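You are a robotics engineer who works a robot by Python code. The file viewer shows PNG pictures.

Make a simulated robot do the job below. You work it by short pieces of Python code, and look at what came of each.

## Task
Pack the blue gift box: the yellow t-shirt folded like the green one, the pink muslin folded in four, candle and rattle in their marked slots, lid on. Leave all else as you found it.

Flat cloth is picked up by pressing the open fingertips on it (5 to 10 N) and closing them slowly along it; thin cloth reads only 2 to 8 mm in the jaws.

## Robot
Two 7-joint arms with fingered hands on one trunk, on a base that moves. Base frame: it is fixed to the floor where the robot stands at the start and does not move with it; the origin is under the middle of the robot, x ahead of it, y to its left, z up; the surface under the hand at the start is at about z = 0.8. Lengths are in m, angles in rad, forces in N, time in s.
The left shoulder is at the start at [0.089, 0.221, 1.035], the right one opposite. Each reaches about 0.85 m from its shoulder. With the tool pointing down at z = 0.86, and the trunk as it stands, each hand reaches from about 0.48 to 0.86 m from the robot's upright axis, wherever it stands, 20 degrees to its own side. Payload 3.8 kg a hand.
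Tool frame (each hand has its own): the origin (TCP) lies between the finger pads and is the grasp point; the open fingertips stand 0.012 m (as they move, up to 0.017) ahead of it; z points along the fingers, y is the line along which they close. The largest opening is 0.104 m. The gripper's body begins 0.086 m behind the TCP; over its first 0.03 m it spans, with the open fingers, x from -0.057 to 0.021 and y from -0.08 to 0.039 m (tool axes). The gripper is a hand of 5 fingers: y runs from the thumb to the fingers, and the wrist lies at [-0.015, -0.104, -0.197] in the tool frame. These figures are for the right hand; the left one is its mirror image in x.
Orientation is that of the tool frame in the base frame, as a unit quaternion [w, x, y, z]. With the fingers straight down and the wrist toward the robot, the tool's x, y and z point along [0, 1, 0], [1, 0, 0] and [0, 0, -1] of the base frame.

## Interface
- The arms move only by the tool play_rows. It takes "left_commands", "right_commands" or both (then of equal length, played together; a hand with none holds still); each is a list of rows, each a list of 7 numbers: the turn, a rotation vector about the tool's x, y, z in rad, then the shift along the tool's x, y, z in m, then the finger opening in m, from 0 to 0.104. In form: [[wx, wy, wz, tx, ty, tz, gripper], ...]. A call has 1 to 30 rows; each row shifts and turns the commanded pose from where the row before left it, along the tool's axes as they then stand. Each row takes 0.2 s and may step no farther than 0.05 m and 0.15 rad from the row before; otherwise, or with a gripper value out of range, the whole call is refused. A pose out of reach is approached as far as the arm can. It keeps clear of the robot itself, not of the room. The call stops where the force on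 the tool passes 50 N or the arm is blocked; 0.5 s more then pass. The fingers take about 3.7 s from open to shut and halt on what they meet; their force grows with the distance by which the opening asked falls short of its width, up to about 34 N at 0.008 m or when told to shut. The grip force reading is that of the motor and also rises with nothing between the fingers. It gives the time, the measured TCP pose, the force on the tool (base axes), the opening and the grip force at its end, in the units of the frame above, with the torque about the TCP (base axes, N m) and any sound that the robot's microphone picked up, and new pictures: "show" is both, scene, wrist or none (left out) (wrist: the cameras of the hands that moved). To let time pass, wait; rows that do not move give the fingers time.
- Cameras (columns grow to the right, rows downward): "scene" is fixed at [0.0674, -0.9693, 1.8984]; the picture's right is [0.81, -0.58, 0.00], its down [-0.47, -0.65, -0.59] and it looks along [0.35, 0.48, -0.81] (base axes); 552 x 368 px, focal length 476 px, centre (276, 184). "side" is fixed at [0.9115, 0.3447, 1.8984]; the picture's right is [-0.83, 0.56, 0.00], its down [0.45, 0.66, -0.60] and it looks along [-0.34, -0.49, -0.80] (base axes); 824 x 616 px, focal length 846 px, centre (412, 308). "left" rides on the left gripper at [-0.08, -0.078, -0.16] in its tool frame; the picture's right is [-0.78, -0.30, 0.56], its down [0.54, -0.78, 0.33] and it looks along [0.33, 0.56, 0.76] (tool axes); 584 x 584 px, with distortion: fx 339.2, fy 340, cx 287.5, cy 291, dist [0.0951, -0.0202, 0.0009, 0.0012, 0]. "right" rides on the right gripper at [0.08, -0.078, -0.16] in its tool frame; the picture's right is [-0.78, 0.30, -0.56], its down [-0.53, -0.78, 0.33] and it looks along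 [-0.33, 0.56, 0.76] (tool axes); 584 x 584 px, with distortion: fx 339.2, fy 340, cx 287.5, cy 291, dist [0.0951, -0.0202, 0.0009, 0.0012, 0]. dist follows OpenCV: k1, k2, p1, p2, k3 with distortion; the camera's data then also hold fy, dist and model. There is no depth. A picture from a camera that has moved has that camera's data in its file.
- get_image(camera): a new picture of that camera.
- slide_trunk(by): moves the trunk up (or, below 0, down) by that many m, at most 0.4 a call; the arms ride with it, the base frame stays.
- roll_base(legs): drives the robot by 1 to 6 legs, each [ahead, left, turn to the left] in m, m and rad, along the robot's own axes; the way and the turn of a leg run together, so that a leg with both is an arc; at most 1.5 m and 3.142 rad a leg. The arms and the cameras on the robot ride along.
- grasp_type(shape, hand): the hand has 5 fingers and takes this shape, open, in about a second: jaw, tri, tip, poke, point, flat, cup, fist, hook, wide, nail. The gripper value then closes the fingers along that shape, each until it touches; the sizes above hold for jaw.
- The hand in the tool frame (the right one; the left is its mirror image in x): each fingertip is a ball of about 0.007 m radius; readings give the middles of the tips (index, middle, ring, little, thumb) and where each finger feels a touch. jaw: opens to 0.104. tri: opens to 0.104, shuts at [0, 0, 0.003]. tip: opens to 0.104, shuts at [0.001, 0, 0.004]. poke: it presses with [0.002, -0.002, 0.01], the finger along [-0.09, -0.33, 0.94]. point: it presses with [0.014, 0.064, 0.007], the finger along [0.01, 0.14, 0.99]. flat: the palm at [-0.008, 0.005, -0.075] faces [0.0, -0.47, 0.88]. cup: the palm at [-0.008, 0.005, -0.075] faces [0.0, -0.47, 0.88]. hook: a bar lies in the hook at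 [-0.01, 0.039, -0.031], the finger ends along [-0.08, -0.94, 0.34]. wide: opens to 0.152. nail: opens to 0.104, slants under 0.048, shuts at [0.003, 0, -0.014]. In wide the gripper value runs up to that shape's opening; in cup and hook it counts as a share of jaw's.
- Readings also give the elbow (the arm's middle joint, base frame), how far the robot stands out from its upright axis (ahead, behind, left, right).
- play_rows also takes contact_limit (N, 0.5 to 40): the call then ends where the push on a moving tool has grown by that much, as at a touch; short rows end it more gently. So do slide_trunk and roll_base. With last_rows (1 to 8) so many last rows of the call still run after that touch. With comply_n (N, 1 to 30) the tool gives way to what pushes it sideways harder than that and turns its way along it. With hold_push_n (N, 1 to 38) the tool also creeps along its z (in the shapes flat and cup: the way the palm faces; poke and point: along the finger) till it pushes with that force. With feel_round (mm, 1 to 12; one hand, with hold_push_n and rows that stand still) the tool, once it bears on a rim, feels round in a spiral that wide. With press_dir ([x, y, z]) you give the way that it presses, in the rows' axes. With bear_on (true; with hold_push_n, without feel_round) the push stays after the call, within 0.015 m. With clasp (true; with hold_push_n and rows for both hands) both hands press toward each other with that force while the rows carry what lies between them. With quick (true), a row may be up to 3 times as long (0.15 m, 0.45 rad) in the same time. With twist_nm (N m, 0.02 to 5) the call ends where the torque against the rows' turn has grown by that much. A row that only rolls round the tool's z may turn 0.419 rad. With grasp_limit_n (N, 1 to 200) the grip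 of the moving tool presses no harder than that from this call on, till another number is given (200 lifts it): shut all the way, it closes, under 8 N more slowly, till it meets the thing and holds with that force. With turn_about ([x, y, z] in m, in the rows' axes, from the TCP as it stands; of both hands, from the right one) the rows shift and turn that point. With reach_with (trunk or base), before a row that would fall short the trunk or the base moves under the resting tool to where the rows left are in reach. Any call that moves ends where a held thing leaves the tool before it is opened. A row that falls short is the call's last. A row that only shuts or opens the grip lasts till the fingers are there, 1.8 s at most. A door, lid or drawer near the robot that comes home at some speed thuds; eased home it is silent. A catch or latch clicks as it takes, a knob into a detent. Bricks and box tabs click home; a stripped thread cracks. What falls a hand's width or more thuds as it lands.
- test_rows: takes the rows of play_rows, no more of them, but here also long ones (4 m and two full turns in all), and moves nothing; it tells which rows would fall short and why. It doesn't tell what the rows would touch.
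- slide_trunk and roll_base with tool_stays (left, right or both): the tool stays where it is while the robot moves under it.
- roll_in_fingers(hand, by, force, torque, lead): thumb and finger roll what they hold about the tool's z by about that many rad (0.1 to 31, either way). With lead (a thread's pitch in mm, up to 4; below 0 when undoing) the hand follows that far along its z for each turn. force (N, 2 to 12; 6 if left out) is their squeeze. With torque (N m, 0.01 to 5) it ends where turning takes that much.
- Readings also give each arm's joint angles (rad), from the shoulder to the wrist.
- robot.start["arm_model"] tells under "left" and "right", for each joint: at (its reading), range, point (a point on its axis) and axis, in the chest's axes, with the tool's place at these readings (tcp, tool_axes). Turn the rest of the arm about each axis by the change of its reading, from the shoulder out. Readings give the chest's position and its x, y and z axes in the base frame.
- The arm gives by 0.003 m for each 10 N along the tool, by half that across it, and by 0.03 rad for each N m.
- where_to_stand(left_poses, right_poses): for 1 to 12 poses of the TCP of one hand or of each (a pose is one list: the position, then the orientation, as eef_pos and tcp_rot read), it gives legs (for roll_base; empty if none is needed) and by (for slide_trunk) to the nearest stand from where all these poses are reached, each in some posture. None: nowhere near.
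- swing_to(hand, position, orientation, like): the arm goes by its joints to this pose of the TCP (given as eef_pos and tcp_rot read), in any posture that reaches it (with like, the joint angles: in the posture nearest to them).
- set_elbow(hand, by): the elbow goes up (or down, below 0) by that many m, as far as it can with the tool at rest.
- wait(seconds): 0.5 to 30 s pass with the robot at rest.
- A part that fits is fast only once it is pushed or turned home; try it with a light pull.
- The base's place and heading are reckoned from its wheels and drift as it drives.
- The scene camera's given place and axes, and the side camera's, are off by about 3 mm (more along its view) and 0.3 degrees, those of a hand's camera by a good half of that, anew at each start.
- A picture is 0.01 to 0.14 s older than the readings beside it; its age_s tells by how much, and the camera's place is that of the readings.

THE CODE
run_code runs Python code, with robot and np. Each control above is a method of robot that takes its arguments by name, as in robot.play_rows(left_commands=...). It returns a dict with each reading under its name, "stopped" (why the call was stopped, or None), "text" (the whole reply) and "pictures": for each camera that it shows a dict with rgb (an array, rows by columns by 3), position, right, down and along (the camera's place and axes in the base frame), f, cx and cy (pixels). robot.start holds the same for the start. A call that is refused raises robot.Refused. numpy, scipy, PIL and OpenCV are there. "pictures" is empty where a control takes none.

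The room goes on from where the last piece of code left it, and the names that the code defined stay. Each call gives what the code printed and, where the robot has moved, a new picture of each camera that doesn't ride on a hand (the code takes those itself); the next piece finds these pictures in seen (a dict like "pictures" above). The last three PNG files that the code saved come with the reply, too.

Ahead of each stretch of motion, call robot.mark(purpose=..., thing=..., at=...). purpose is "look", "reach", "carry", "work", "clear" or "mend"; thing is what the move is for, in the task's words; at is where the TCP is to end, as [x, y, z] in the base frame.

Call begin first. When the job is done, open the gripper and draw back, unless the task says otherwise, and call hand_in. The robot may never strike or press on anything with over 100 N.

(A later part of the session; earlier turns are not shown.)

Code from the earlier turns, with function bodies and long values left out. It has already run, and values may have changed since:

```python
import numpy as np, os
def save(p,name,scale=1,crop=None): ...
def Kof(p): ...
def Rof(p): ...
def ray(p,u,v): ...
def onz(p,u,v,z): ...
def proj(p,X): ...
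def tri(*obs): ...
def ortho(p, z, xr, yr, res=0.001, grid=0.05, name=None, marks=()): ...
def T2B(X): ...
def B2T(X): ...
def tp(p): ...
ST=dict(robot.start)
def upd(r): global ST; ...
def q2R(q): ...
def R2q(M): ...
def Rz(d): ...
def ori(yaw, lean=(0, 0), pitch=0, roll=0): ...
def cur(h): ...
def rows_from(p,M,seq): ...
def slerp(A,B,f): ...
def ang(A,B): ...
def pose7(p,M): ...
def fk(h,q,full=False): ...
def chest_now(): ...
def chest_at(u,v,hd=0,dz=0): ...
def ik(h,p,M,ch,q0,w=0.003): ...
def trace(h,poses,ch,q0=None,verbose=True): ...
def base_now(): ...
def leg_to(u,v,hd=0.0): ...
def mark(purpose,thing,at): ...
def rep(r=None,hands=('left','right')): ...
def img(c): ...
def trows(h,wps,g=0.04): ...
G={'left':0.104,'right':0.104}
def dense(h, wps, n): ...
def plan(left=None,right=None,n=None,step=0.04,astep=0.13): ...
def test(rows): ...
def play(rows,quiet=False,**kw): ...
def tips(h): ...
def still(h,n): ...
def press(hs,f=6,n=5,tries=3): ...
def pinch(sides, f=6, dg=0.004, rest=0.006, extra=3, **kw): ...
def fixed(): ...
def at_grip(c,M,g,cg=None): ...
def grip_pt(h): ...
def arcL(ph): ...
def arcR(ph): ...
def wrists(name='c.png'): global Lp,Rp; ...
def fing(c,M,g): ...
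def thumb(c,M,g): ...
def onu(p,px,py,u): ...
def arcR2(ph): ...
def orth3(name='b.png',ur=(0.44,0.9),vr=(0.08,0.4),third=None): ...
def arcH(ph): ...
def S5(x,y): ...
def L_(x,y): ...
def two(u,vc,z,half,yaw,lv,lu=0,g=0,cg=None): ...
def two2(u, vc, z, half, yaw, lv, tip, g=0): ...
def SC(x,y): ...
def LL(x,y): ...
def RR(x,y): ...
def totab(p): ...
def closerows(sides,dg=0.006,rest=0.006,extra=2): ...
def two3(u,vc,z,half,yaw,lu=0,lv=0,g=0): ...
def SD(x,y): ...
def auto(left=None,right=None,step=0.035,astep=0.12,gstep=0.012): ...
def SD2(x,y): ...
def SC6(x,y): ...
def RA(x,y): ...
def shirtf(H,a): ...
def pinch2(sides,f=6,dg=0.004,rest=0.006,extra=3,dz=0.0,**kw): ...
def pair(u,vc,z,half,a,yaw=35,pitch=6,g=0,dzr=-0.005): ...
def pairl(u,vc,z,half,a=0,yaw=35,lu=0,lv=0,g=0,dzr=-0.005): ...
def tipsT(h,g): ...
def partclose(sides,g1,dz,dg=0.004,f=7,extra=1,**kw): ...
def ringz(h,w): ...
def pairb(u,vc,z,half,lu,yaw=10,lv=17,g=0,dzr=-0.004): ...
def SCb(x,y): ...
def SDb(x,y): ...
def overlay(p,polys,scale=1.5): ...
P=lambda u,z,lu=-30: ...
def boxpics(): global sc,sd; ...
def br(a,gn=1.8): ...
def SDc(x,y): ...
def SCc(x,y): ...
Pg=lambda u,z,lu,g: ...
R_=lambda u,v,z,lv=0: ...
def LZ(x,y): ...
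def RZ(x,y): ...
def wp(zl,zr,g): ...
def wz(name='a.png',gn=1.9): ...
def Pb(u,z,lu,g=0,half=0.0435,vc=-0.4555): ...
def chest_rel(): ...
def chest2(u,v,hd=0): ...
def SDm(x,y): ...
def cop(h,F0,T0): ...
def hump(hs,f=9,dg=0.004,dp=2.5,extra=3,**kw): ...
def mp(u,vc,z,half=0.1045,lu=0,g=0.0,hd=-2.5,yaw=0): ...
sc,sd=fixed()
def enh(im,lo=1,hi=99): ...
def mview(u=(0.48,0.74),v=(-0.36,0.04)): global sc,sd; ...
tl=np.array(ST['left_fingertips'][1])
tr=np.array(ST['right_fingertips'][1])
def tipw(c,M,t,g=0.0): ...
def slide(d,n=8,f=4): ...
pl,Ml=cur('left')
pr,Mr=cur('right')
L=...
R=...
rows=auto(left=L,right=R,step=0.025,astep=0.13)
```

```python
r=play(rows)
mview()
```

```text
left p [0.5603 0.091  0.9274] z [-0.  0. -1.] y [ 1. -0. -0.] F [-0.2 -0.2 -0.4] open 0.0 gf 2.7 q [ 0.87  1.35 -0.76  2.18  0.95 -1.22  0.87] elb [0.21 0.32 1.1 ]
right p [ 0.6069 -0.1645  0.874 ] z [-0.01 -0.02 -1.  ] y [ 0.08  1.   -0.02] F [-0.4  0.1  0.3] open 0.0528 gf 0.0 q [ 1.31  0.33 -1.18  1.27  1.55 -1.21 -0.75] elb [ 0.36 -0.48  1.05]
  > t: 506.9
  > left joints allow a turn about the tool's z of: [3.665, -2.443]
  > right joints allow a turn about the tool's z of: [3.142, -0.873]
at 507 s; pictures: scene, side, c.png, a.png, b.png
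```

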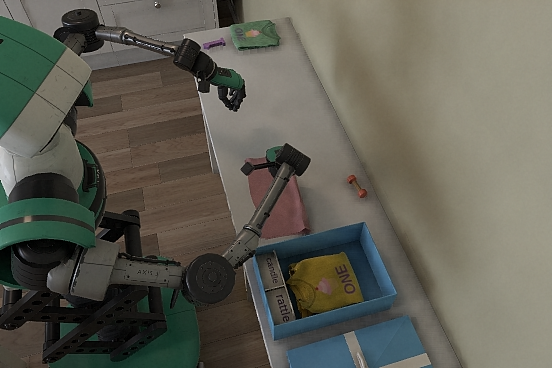

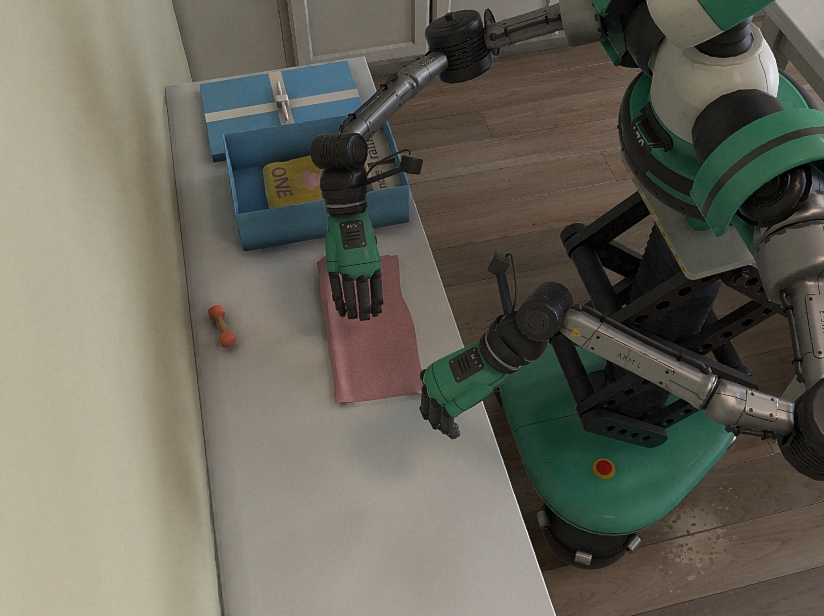

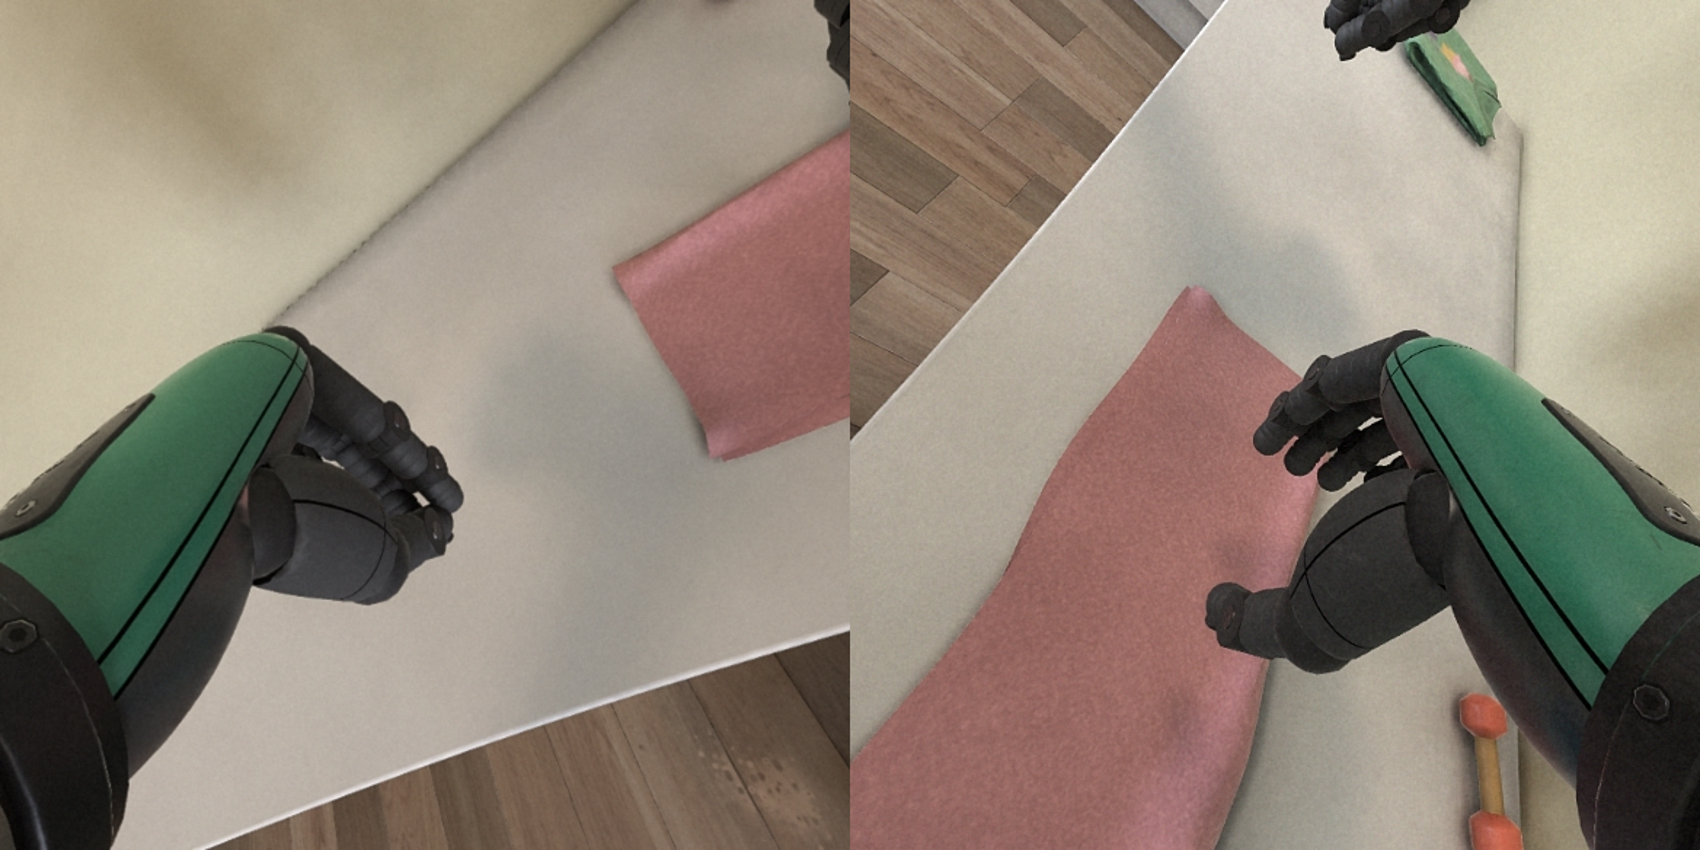

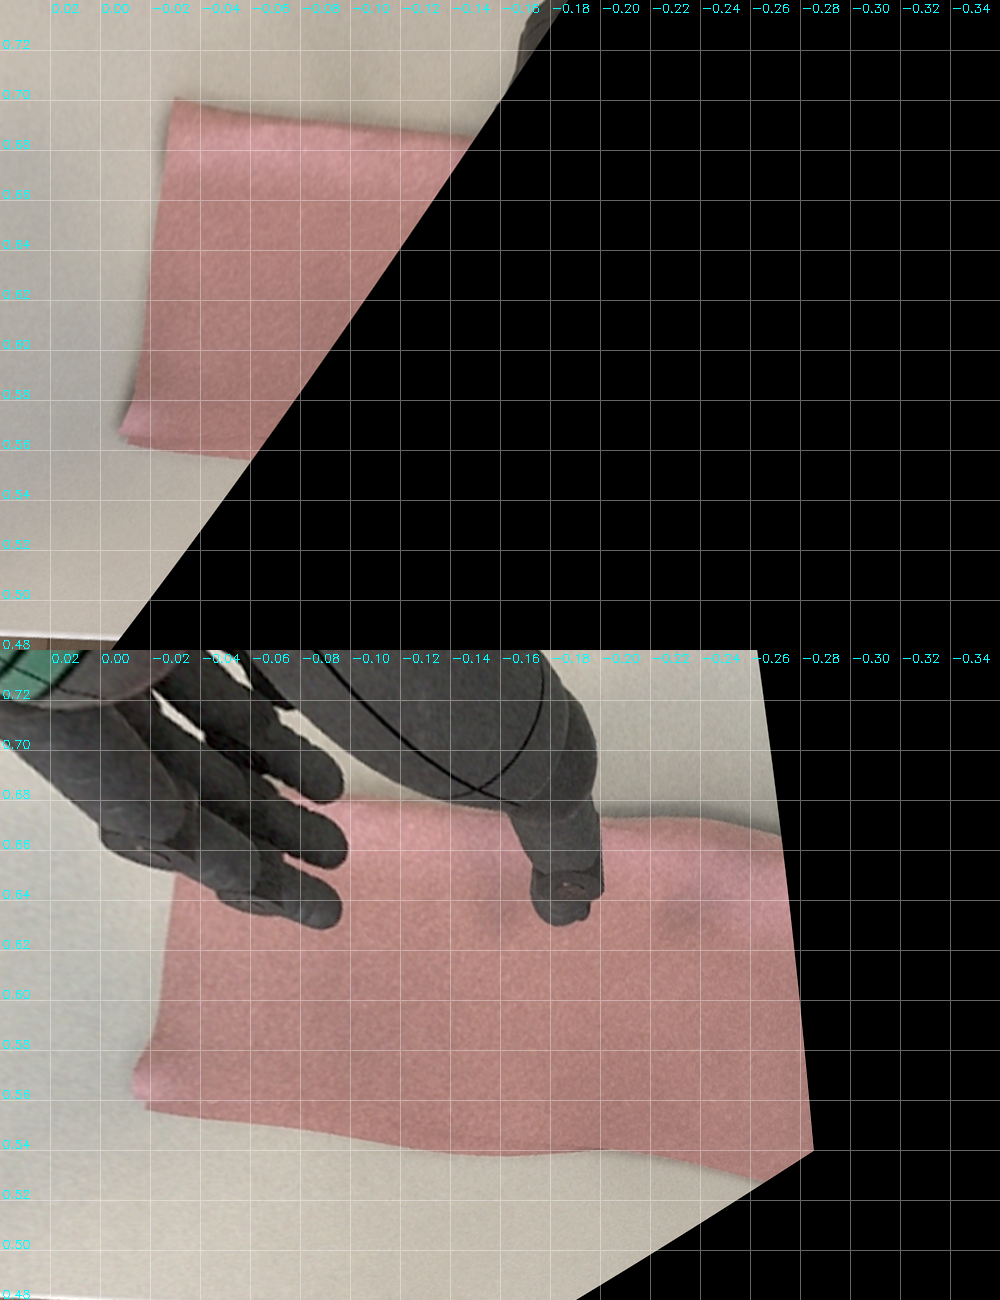

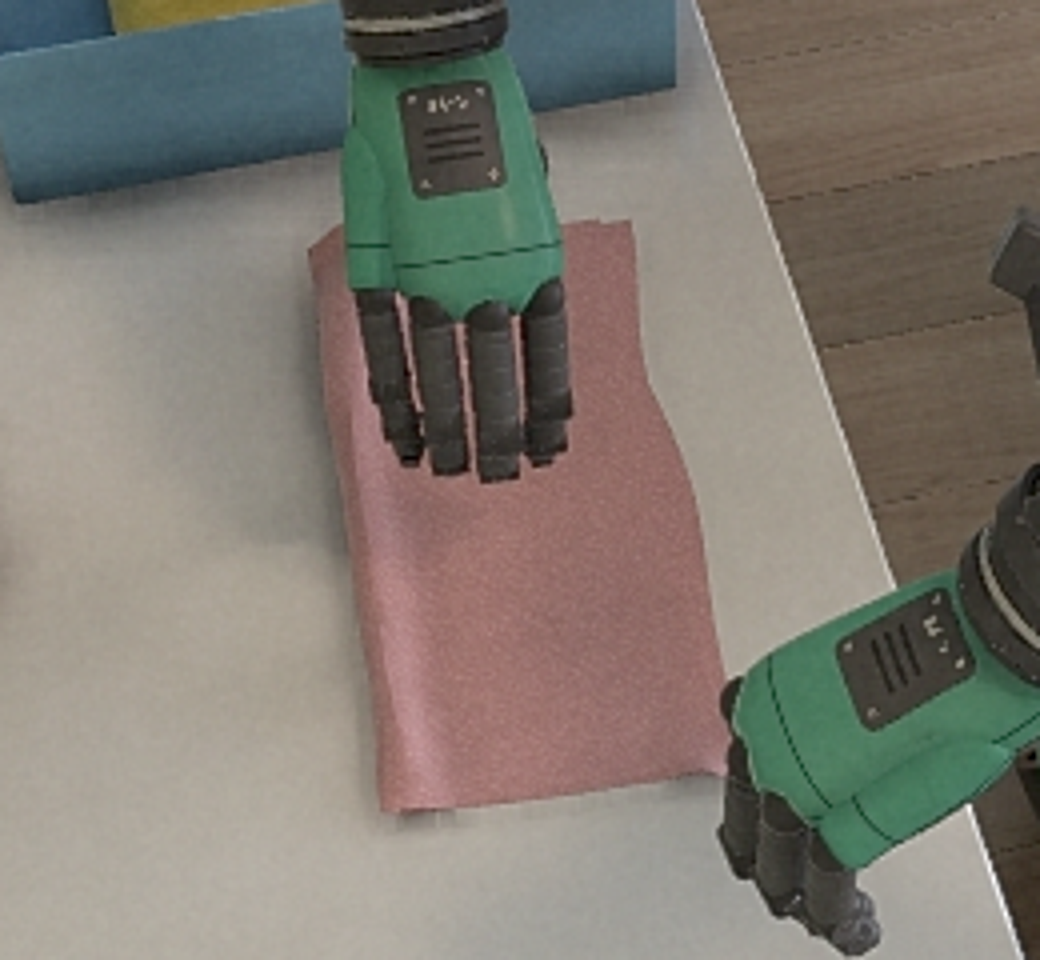

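```python
S=lambda x,y:(sd,240+x/4-0.5+0.125,200+y/4-0.5+0.125)
pts={n:onz(*S(*xy),z) for n,(xy,z) in dict(LF=((385,812),0.806),LN=((728,775),0.803),RN=((632,220),0.802),RF=((309,248),0.806)).items()}
for n,p in pts.items(): print(n,p)
print('len near',np.linalg.norm(pts['LN']-pts['RN']),'far',np.linalg.norm(pts['LF']-pts['RF']),'w',np.linalg.norm(pts['LF']-pts['LN']),np.linalg.norm(pts['RF']-pts['RN']))
print('centre',np.mean(list(pts.values()),0))
d=(pts['LN']+pts['LF']-pts['RN']-pts['RF'])/2; print(np.degrees(np.arctan2(d[1],d[0])),np.linalg.norm(d))
print('Rcam LN',onz(*RR(1190,288),0.803),'Lcam LN',onz(*LL(722,460),0.806),'Lcam LF',onz(*LL(613,268),0.811))
print(tipsT('right',0.055)); print(ST['right_fingertips'])
```

```text
LF [ 0.691  -0.0105  0.806 ]
LN [0.5629 0.0035 0.803 ]
RN [ 0.5337 -0.2713  0.802 ]
RF [ 0.6695 -0.2862  0.806 ]
len near 0.2763637960043709 far 0.2765378750485757 w 0.12887365692976224 0.13669048921613378
centre [ 0.6143 -0.1411  0.8043]
84.73015907998091 0.27642293323603057
Rcam LN [ 0.5583 -0.022   0.803 ] Lcam LN [ 0.5632 -0.0107  0.806 ] Lcam LF [ 0.6957 -0.0292  0.811 ]
[[ 0.006   0.0345  0.004 ]
 [-0.011   0.0345  0.005 ]
 [-0.0275  0.0355  0.    ]
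 [-0.0425  0.0365 -0.015 ]
 [ 0.     -0.0355  0.003 ]]
[[0.006, 0.0341, 0.0036], [-0.011, 0.0348, 0.0046], [-0.0279, 0.0352, 0.001], [-0.042, 0.0368, -0.0115], [0.0001, -0.0356, 0.0033]]
at 507 s; pictures: none, as the robot has not moved
```

```python
mark('reach','pink muslin',(0.605,-0.166,0.808))
M=ori(83,pitch=-1.5)
r=play(auto(right=[(np.array([0.605,-0.166,0.84]),M,0.055),(np.array([0.605,-0.166,0.8145]),M,0.055)],step=0.016),quiet=True)
F0=np.array(ST['right_ft_force']); T0=np.array(ST['right_ft_torque']); print(F0,T0)
press(['right'],f=9,n=5)
print(cop('right',F0,T0)); print(ST['right_fingertips']); print([l for l in ST['text'].split('\n') if 'touch' in l])
mview()
```

```text
[0.  0.3 0.4] [-0.07  0.01  0.  ]
right p [ 0.6062 -0.1661  0.808 ] z [ 0.   -0.02 -1.  ] y [ 0.12  0.99 -0.02] F [-0.7 -0.4  9.1] open 0.0542 gf 0.0 q [ 1.22  0.33 -1.23  1.22  1.51 -1.09 -0.8 ] elb [ 0.35 -0.48  1.02]
(0.0314, 0.0032, array([ 0.5, -0.9, -8.7]))
[[0.006, 0.0341, 0.0036], [-0.0114, 0.0342, 0.0033], [-0.0279, 0.0352, 0.001], [-0.042, 0.0368, -0.0115], [0.0001, -0.0356, 0.0033]]
[]
at 510 s; pictures: scene, side, c.png, a.png, b.png
```

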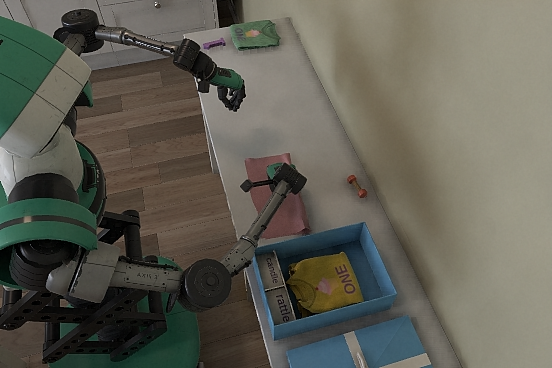

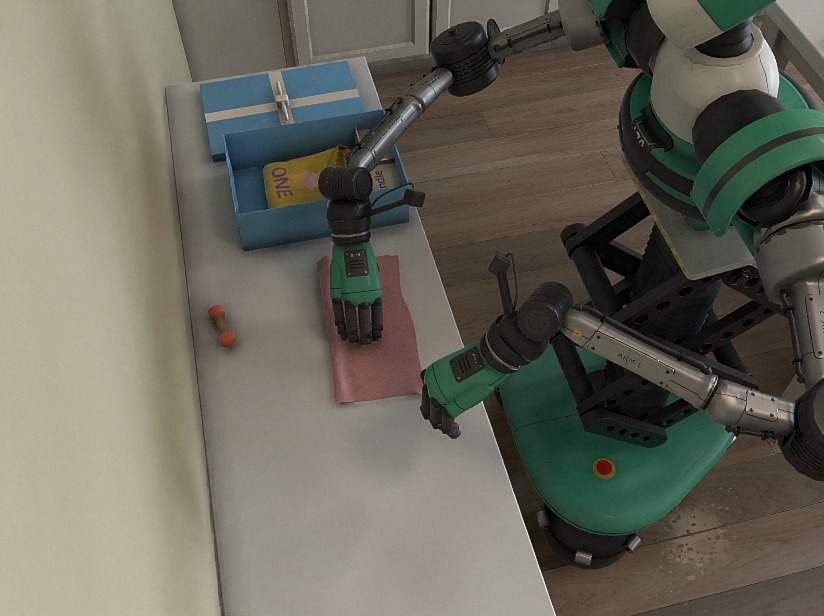

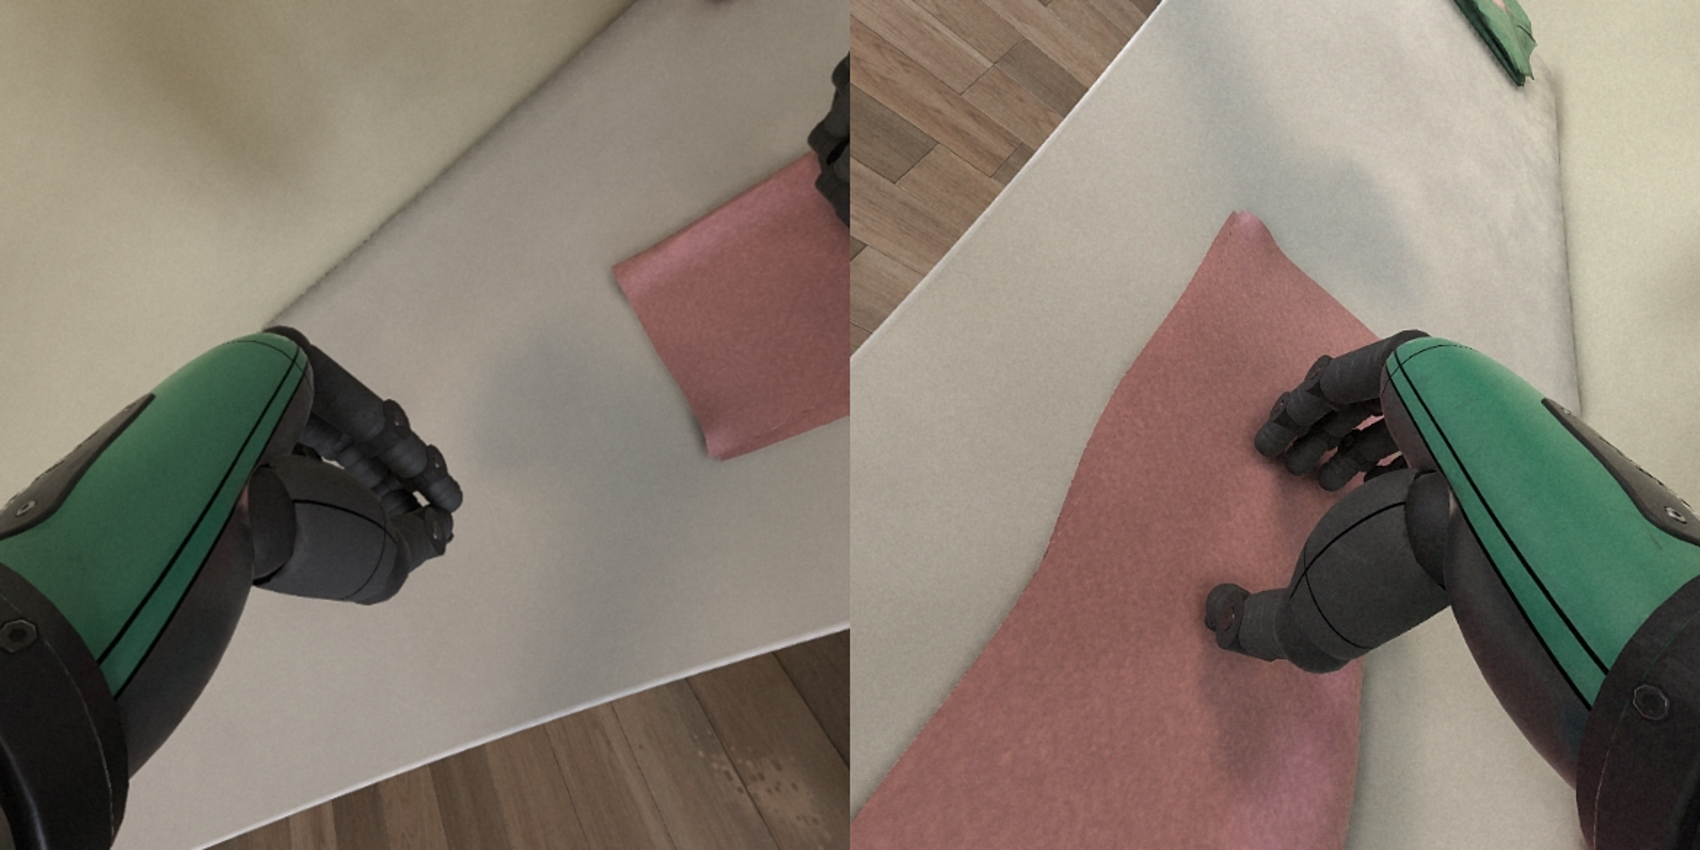

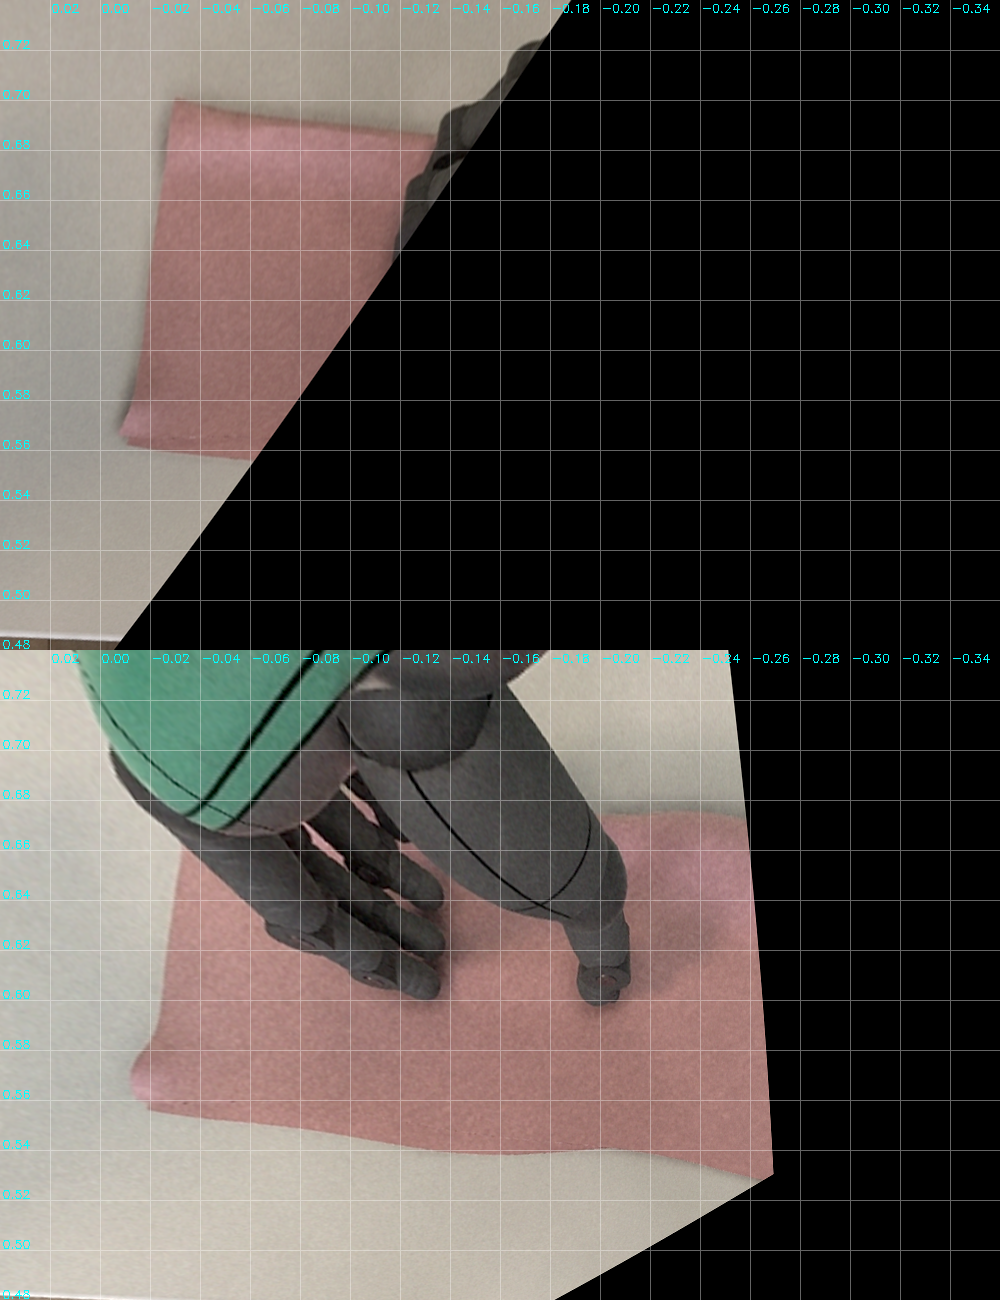

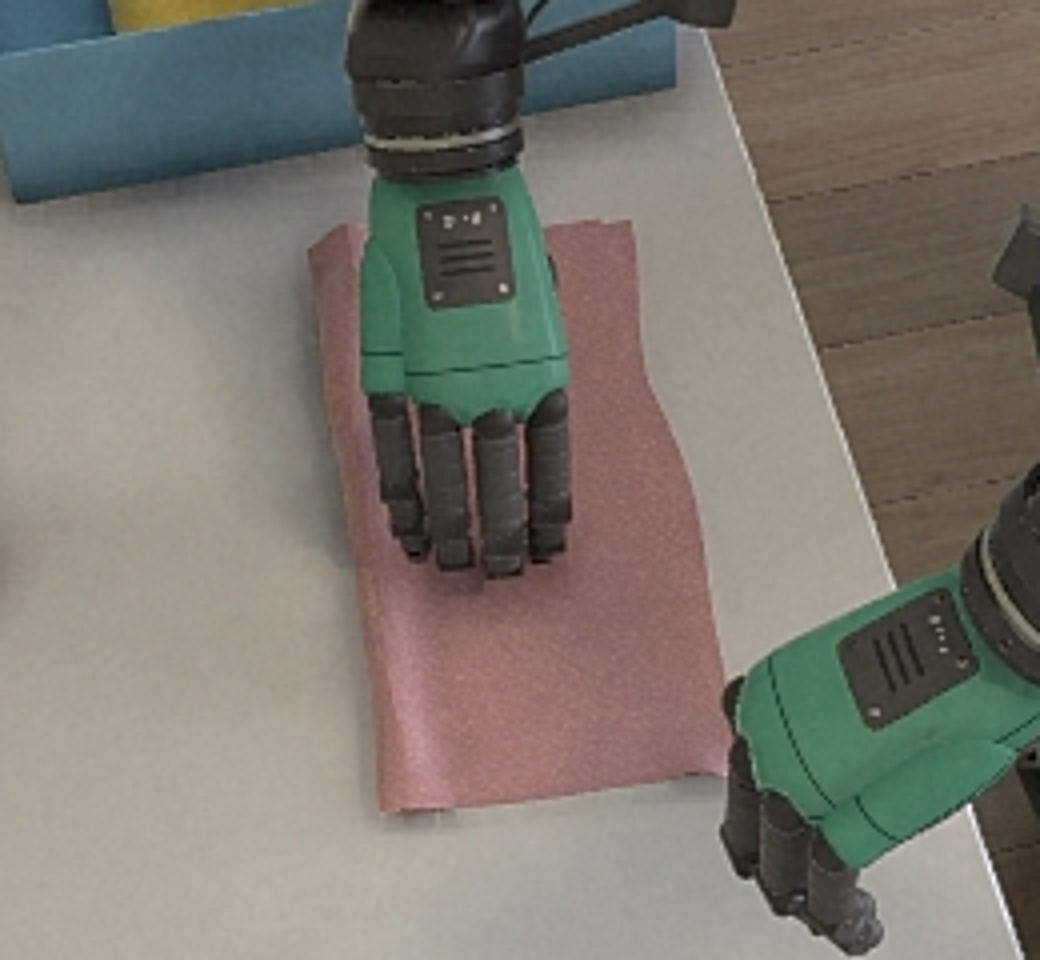

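```python
def tilt(h,deg,f=9,n=2,extra=2):
    return play({h+'_commands':[[-np.radians(deg)/n,0,0,0,0,0,G[h]]]*n+still(h,extra)},hold_push_n=f,quiet=True)
tilt('right',1.6); c=cop('right',F0,T0); print(c,cur('right')[0],cur('right')[1][:,1])
if c[0]>0.012:
    tilt('right',0.9); c=cop('right',F0,T0); print(c,cur('right')[0],cur('right')[1][:,1])
print(ST['right_fingertips']); print(ST['text'])
```

```text
(-0.0262, -0.0032, array([-0.3,  0.2, -8.1])) [ 0.606  -0.1666  0.8083] [ 0.1252  0.9921 -0.002 ]
[[0.0058, 0.0344, 0.0041], [-0.0108, 0.0354, 0.0039], [-0.0279, 0.0352, 0.001], [-0.042, 0.0368, -0.0115], [-0.0002, -0.0346, 0.004]]
t: 510.7
left_eef_pos: [0.5564, -0.1069, 0.9273]
left_tcp_rot: [-0.003, 0.82, 0.573, 0.0]
left_ft_force: [-0.3, -0.3, -0.5]
left_mean force: [-0.36, -0.3, -0.56]
left_ft_torque: [0.02, -0.06, 0.04]
left_opening: 0.0
left_gripper_force: 2.8
left_shape: jaw
left_fingertips: [[-0.0068, 0.004, 0.0038], [0.0111, 0.0043, 0.0036], [0.0271, 0.003, 0.0013], [0.0427, 0.0058, -0.0118], [0.0009, -0.0043, 0.0025]]
left_joint angles: [0.871, 1.346, -0.754, 2.18, 0.951, -1.222, 0.866]
left_elbow: [0.306, 0.2288, 1.1009]
right_eef_pos: [0.5118, -0.3647, 0.8083]
right_tcp_rot: [0.004, 0.236, 0.972, -0.002]
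right_ft_force: [0.3, 0.4, 8.5]
right_mean force: [-0.59, -0.41, 10.36]
right_ft_torque: [-0.27, 0.08, -0.01]
right_opening: 0.0554
right_gripper_force: 0.1
right_shape: jaw
right_fingertips: [[0.0058, 0.0344, 0.0041], [-0.0108, 0.0354, 0.0039], [-0.0279, 0.0352, 0.001], [-0.042, 0.0368, -0.0115], [-0.0002, -0.0346, 0.004]]
right_joint angles: [1.211, 0.34, -1.223, 1.237, 1.511, -1.072, -0.794]
right_elbow: [0.1658, -0.5731, 1.0219]
right joints allow a turn about the tool's z of: [2.967, -0.698]
trunk travel left (down, up): [-0.228, 0.229]
robot x, y, heading: [-0.0024, -0.1864, -0.401]
stands out: [0.61, 0.38, 0.57, 0.37]
chest position: [0.0073, -0.1892, 1.1549]
chest axes: [[0.9131, -0.384, -0.1373], [0.3877, 0.9218, 0.0], [0.1266, -0.0532, 0.9905]]
at 511 s; pictures: scene, side
```

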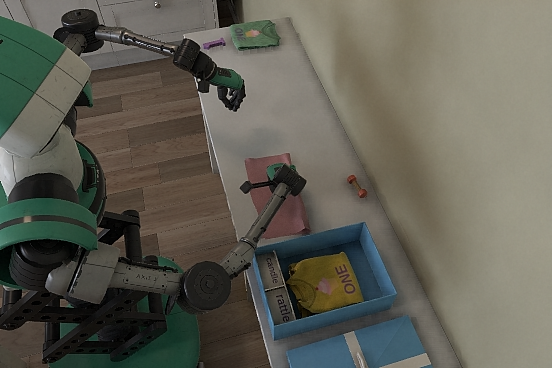

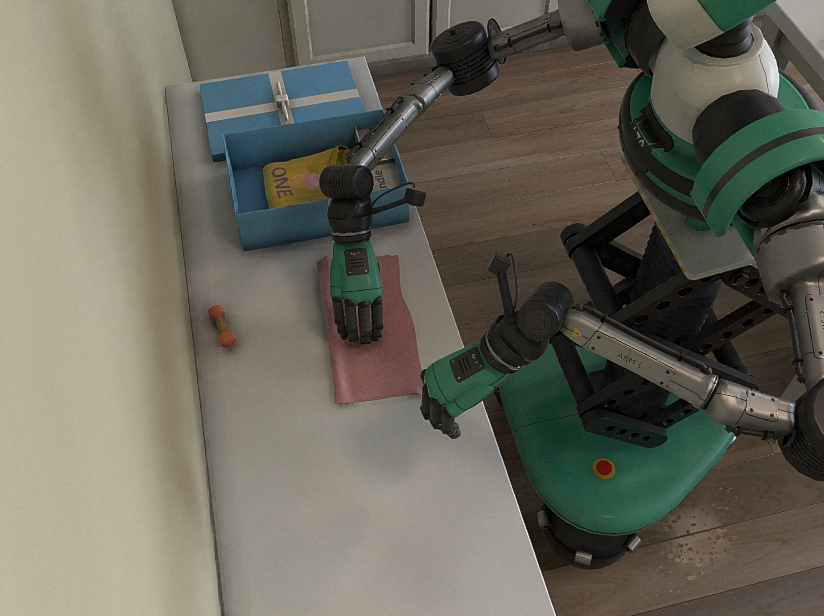

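```python
mark('work','pink muslin',(0.605,-0.166,0.808))
rows=[[np.radians(0.35),0,0,0,0,0,0.055]]*2+still('right',1)
gs=[0.051,0.047,0.043,0.039,0.035,0.031]
rows+=[[-np.radians(2.5)/14,0,0,0,0,0,g] for g in gs]+[[0,0,0,0,0,0,0.031]]
r=play({'right_commands':rows},hold_push_n=9,grasp_limit_n=14)
print(cop('right',F0,T0)); print(ST['right_fingertips'])
mview()
```

```text
right p [ 0.6056 -0.1648  0.8084] z [ 0.  0. -1.] y [0.12 0.99 0.  ] F [-0.1  2.  12.5] open 0.0313 gf 0.0 q [ 1.21  0.33 -1.22  1.23  1.52 -1.08 -0.8 ] elb [ 0.35 -0.48  1.02]
  > t: 513.3
  > right joints allow a turn about the tool's z of: [2.967, -0.698]
(-0.0175, 0.0001, array([  0.1,   1.7, -12.1]))
[[0.005, 0.0229, 0.0031], [-0.0111, 0.0229, 0.0037], [-0.027, 0.0221, 0.0006], [-0.0425, 0.0253, -0.0114], [-0.0008, -0.0231, 0.0034]]
at 514 s; pictures: scene, side, c.png, a.png, b.png
```

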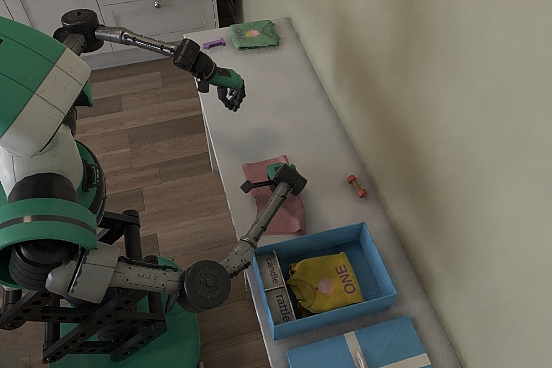

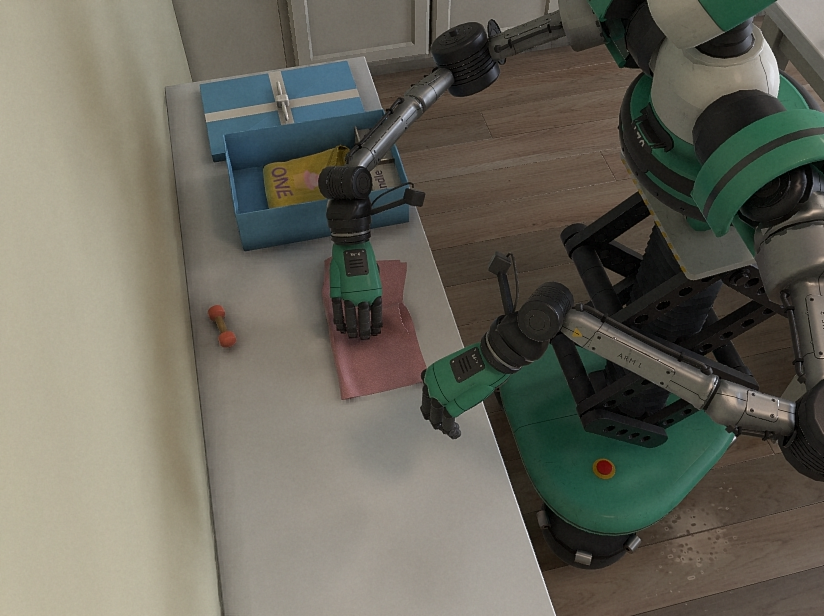

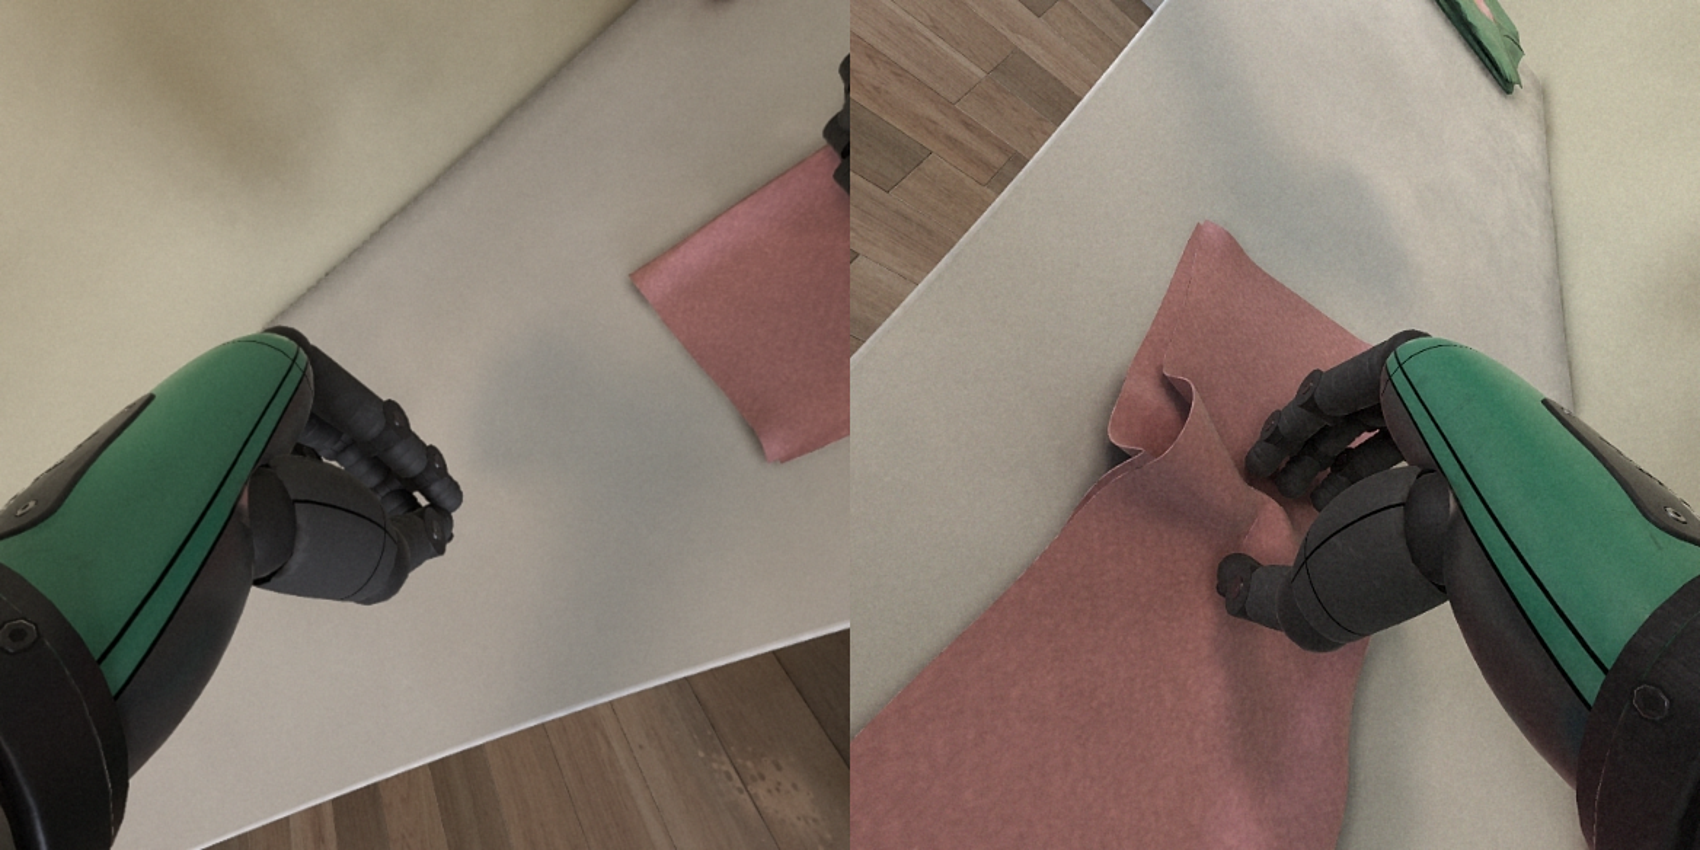

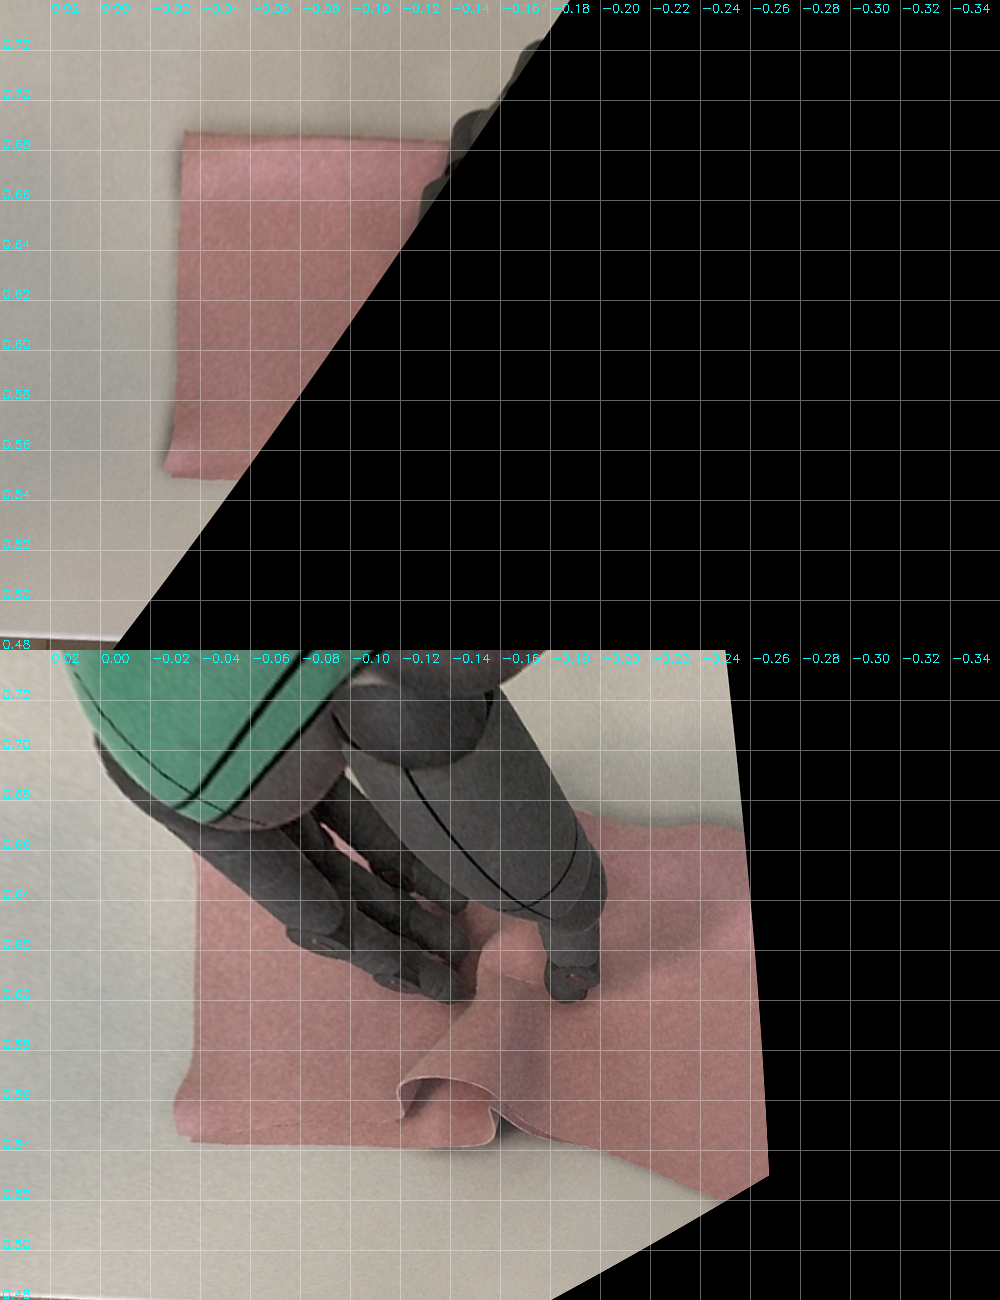

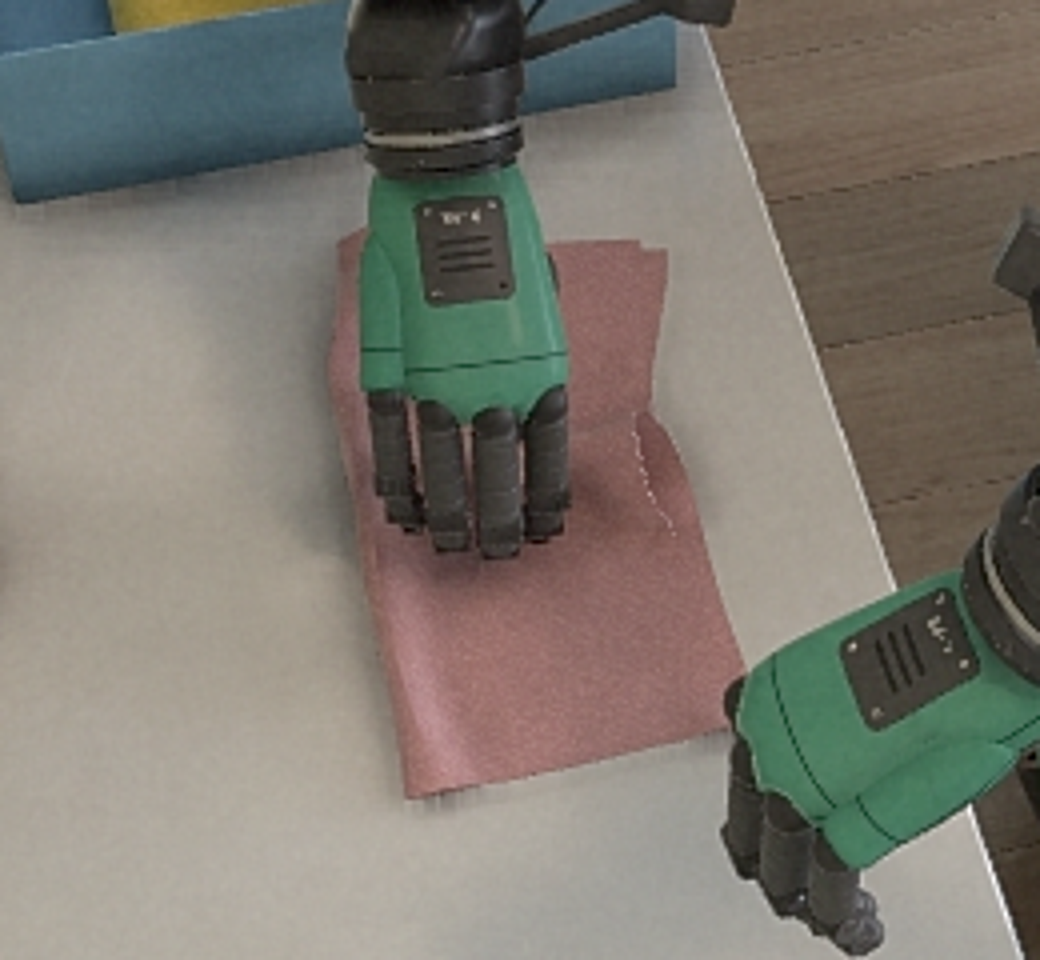

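```python
gs=[0.027,0.023,0.019,0.015,0.011,0.007,0.003,0.0]
rows=[[-np.radians(0.12),0,0,0,0,0,g] for g in gs]+[[0,0,0,0,0,0,0.0]]*3
r=play({'right_commands':rows},hold_push_n=9,grasp_limit_n=14)
print(cop('right',F0,T0)); print(ST['right_fingertips'])
mview()
```

```text
right p [ 0.6059 -0.1657  0.8075] z [ 0.01  0.02 -1.  ] y [0.12 0.99 0.02] F [0.3 1.1 9.9] open 0.0096 gf 13.8 q [ 1.2   0.34 -1.21  1.24  1.52 -1.06 -0.82] elb [ 0.35 -0.48  1.02]
  > t: 516.3
  > left_mean force: [-0.21, -0.2, -0.53]
  > right_mean force: [0.57, 1.24, 9.42]
  > right joints allow a turn about the tool's z of: [3.142, -0.698]
(0.0101, 0.0038, array([-0.4,  1. , -9.5]))
[[0.0067, 0.011, 0.0025], [-0.0116, 0.0106, 0.0032], [-0.027, 0.0075, -0.0001], [-0.0428, 0.0092, -0.0117], [0.0014, -0.0039, -0.0006]]
at 516 s; pictures: scene, side, c.png, a.png, b.png
```

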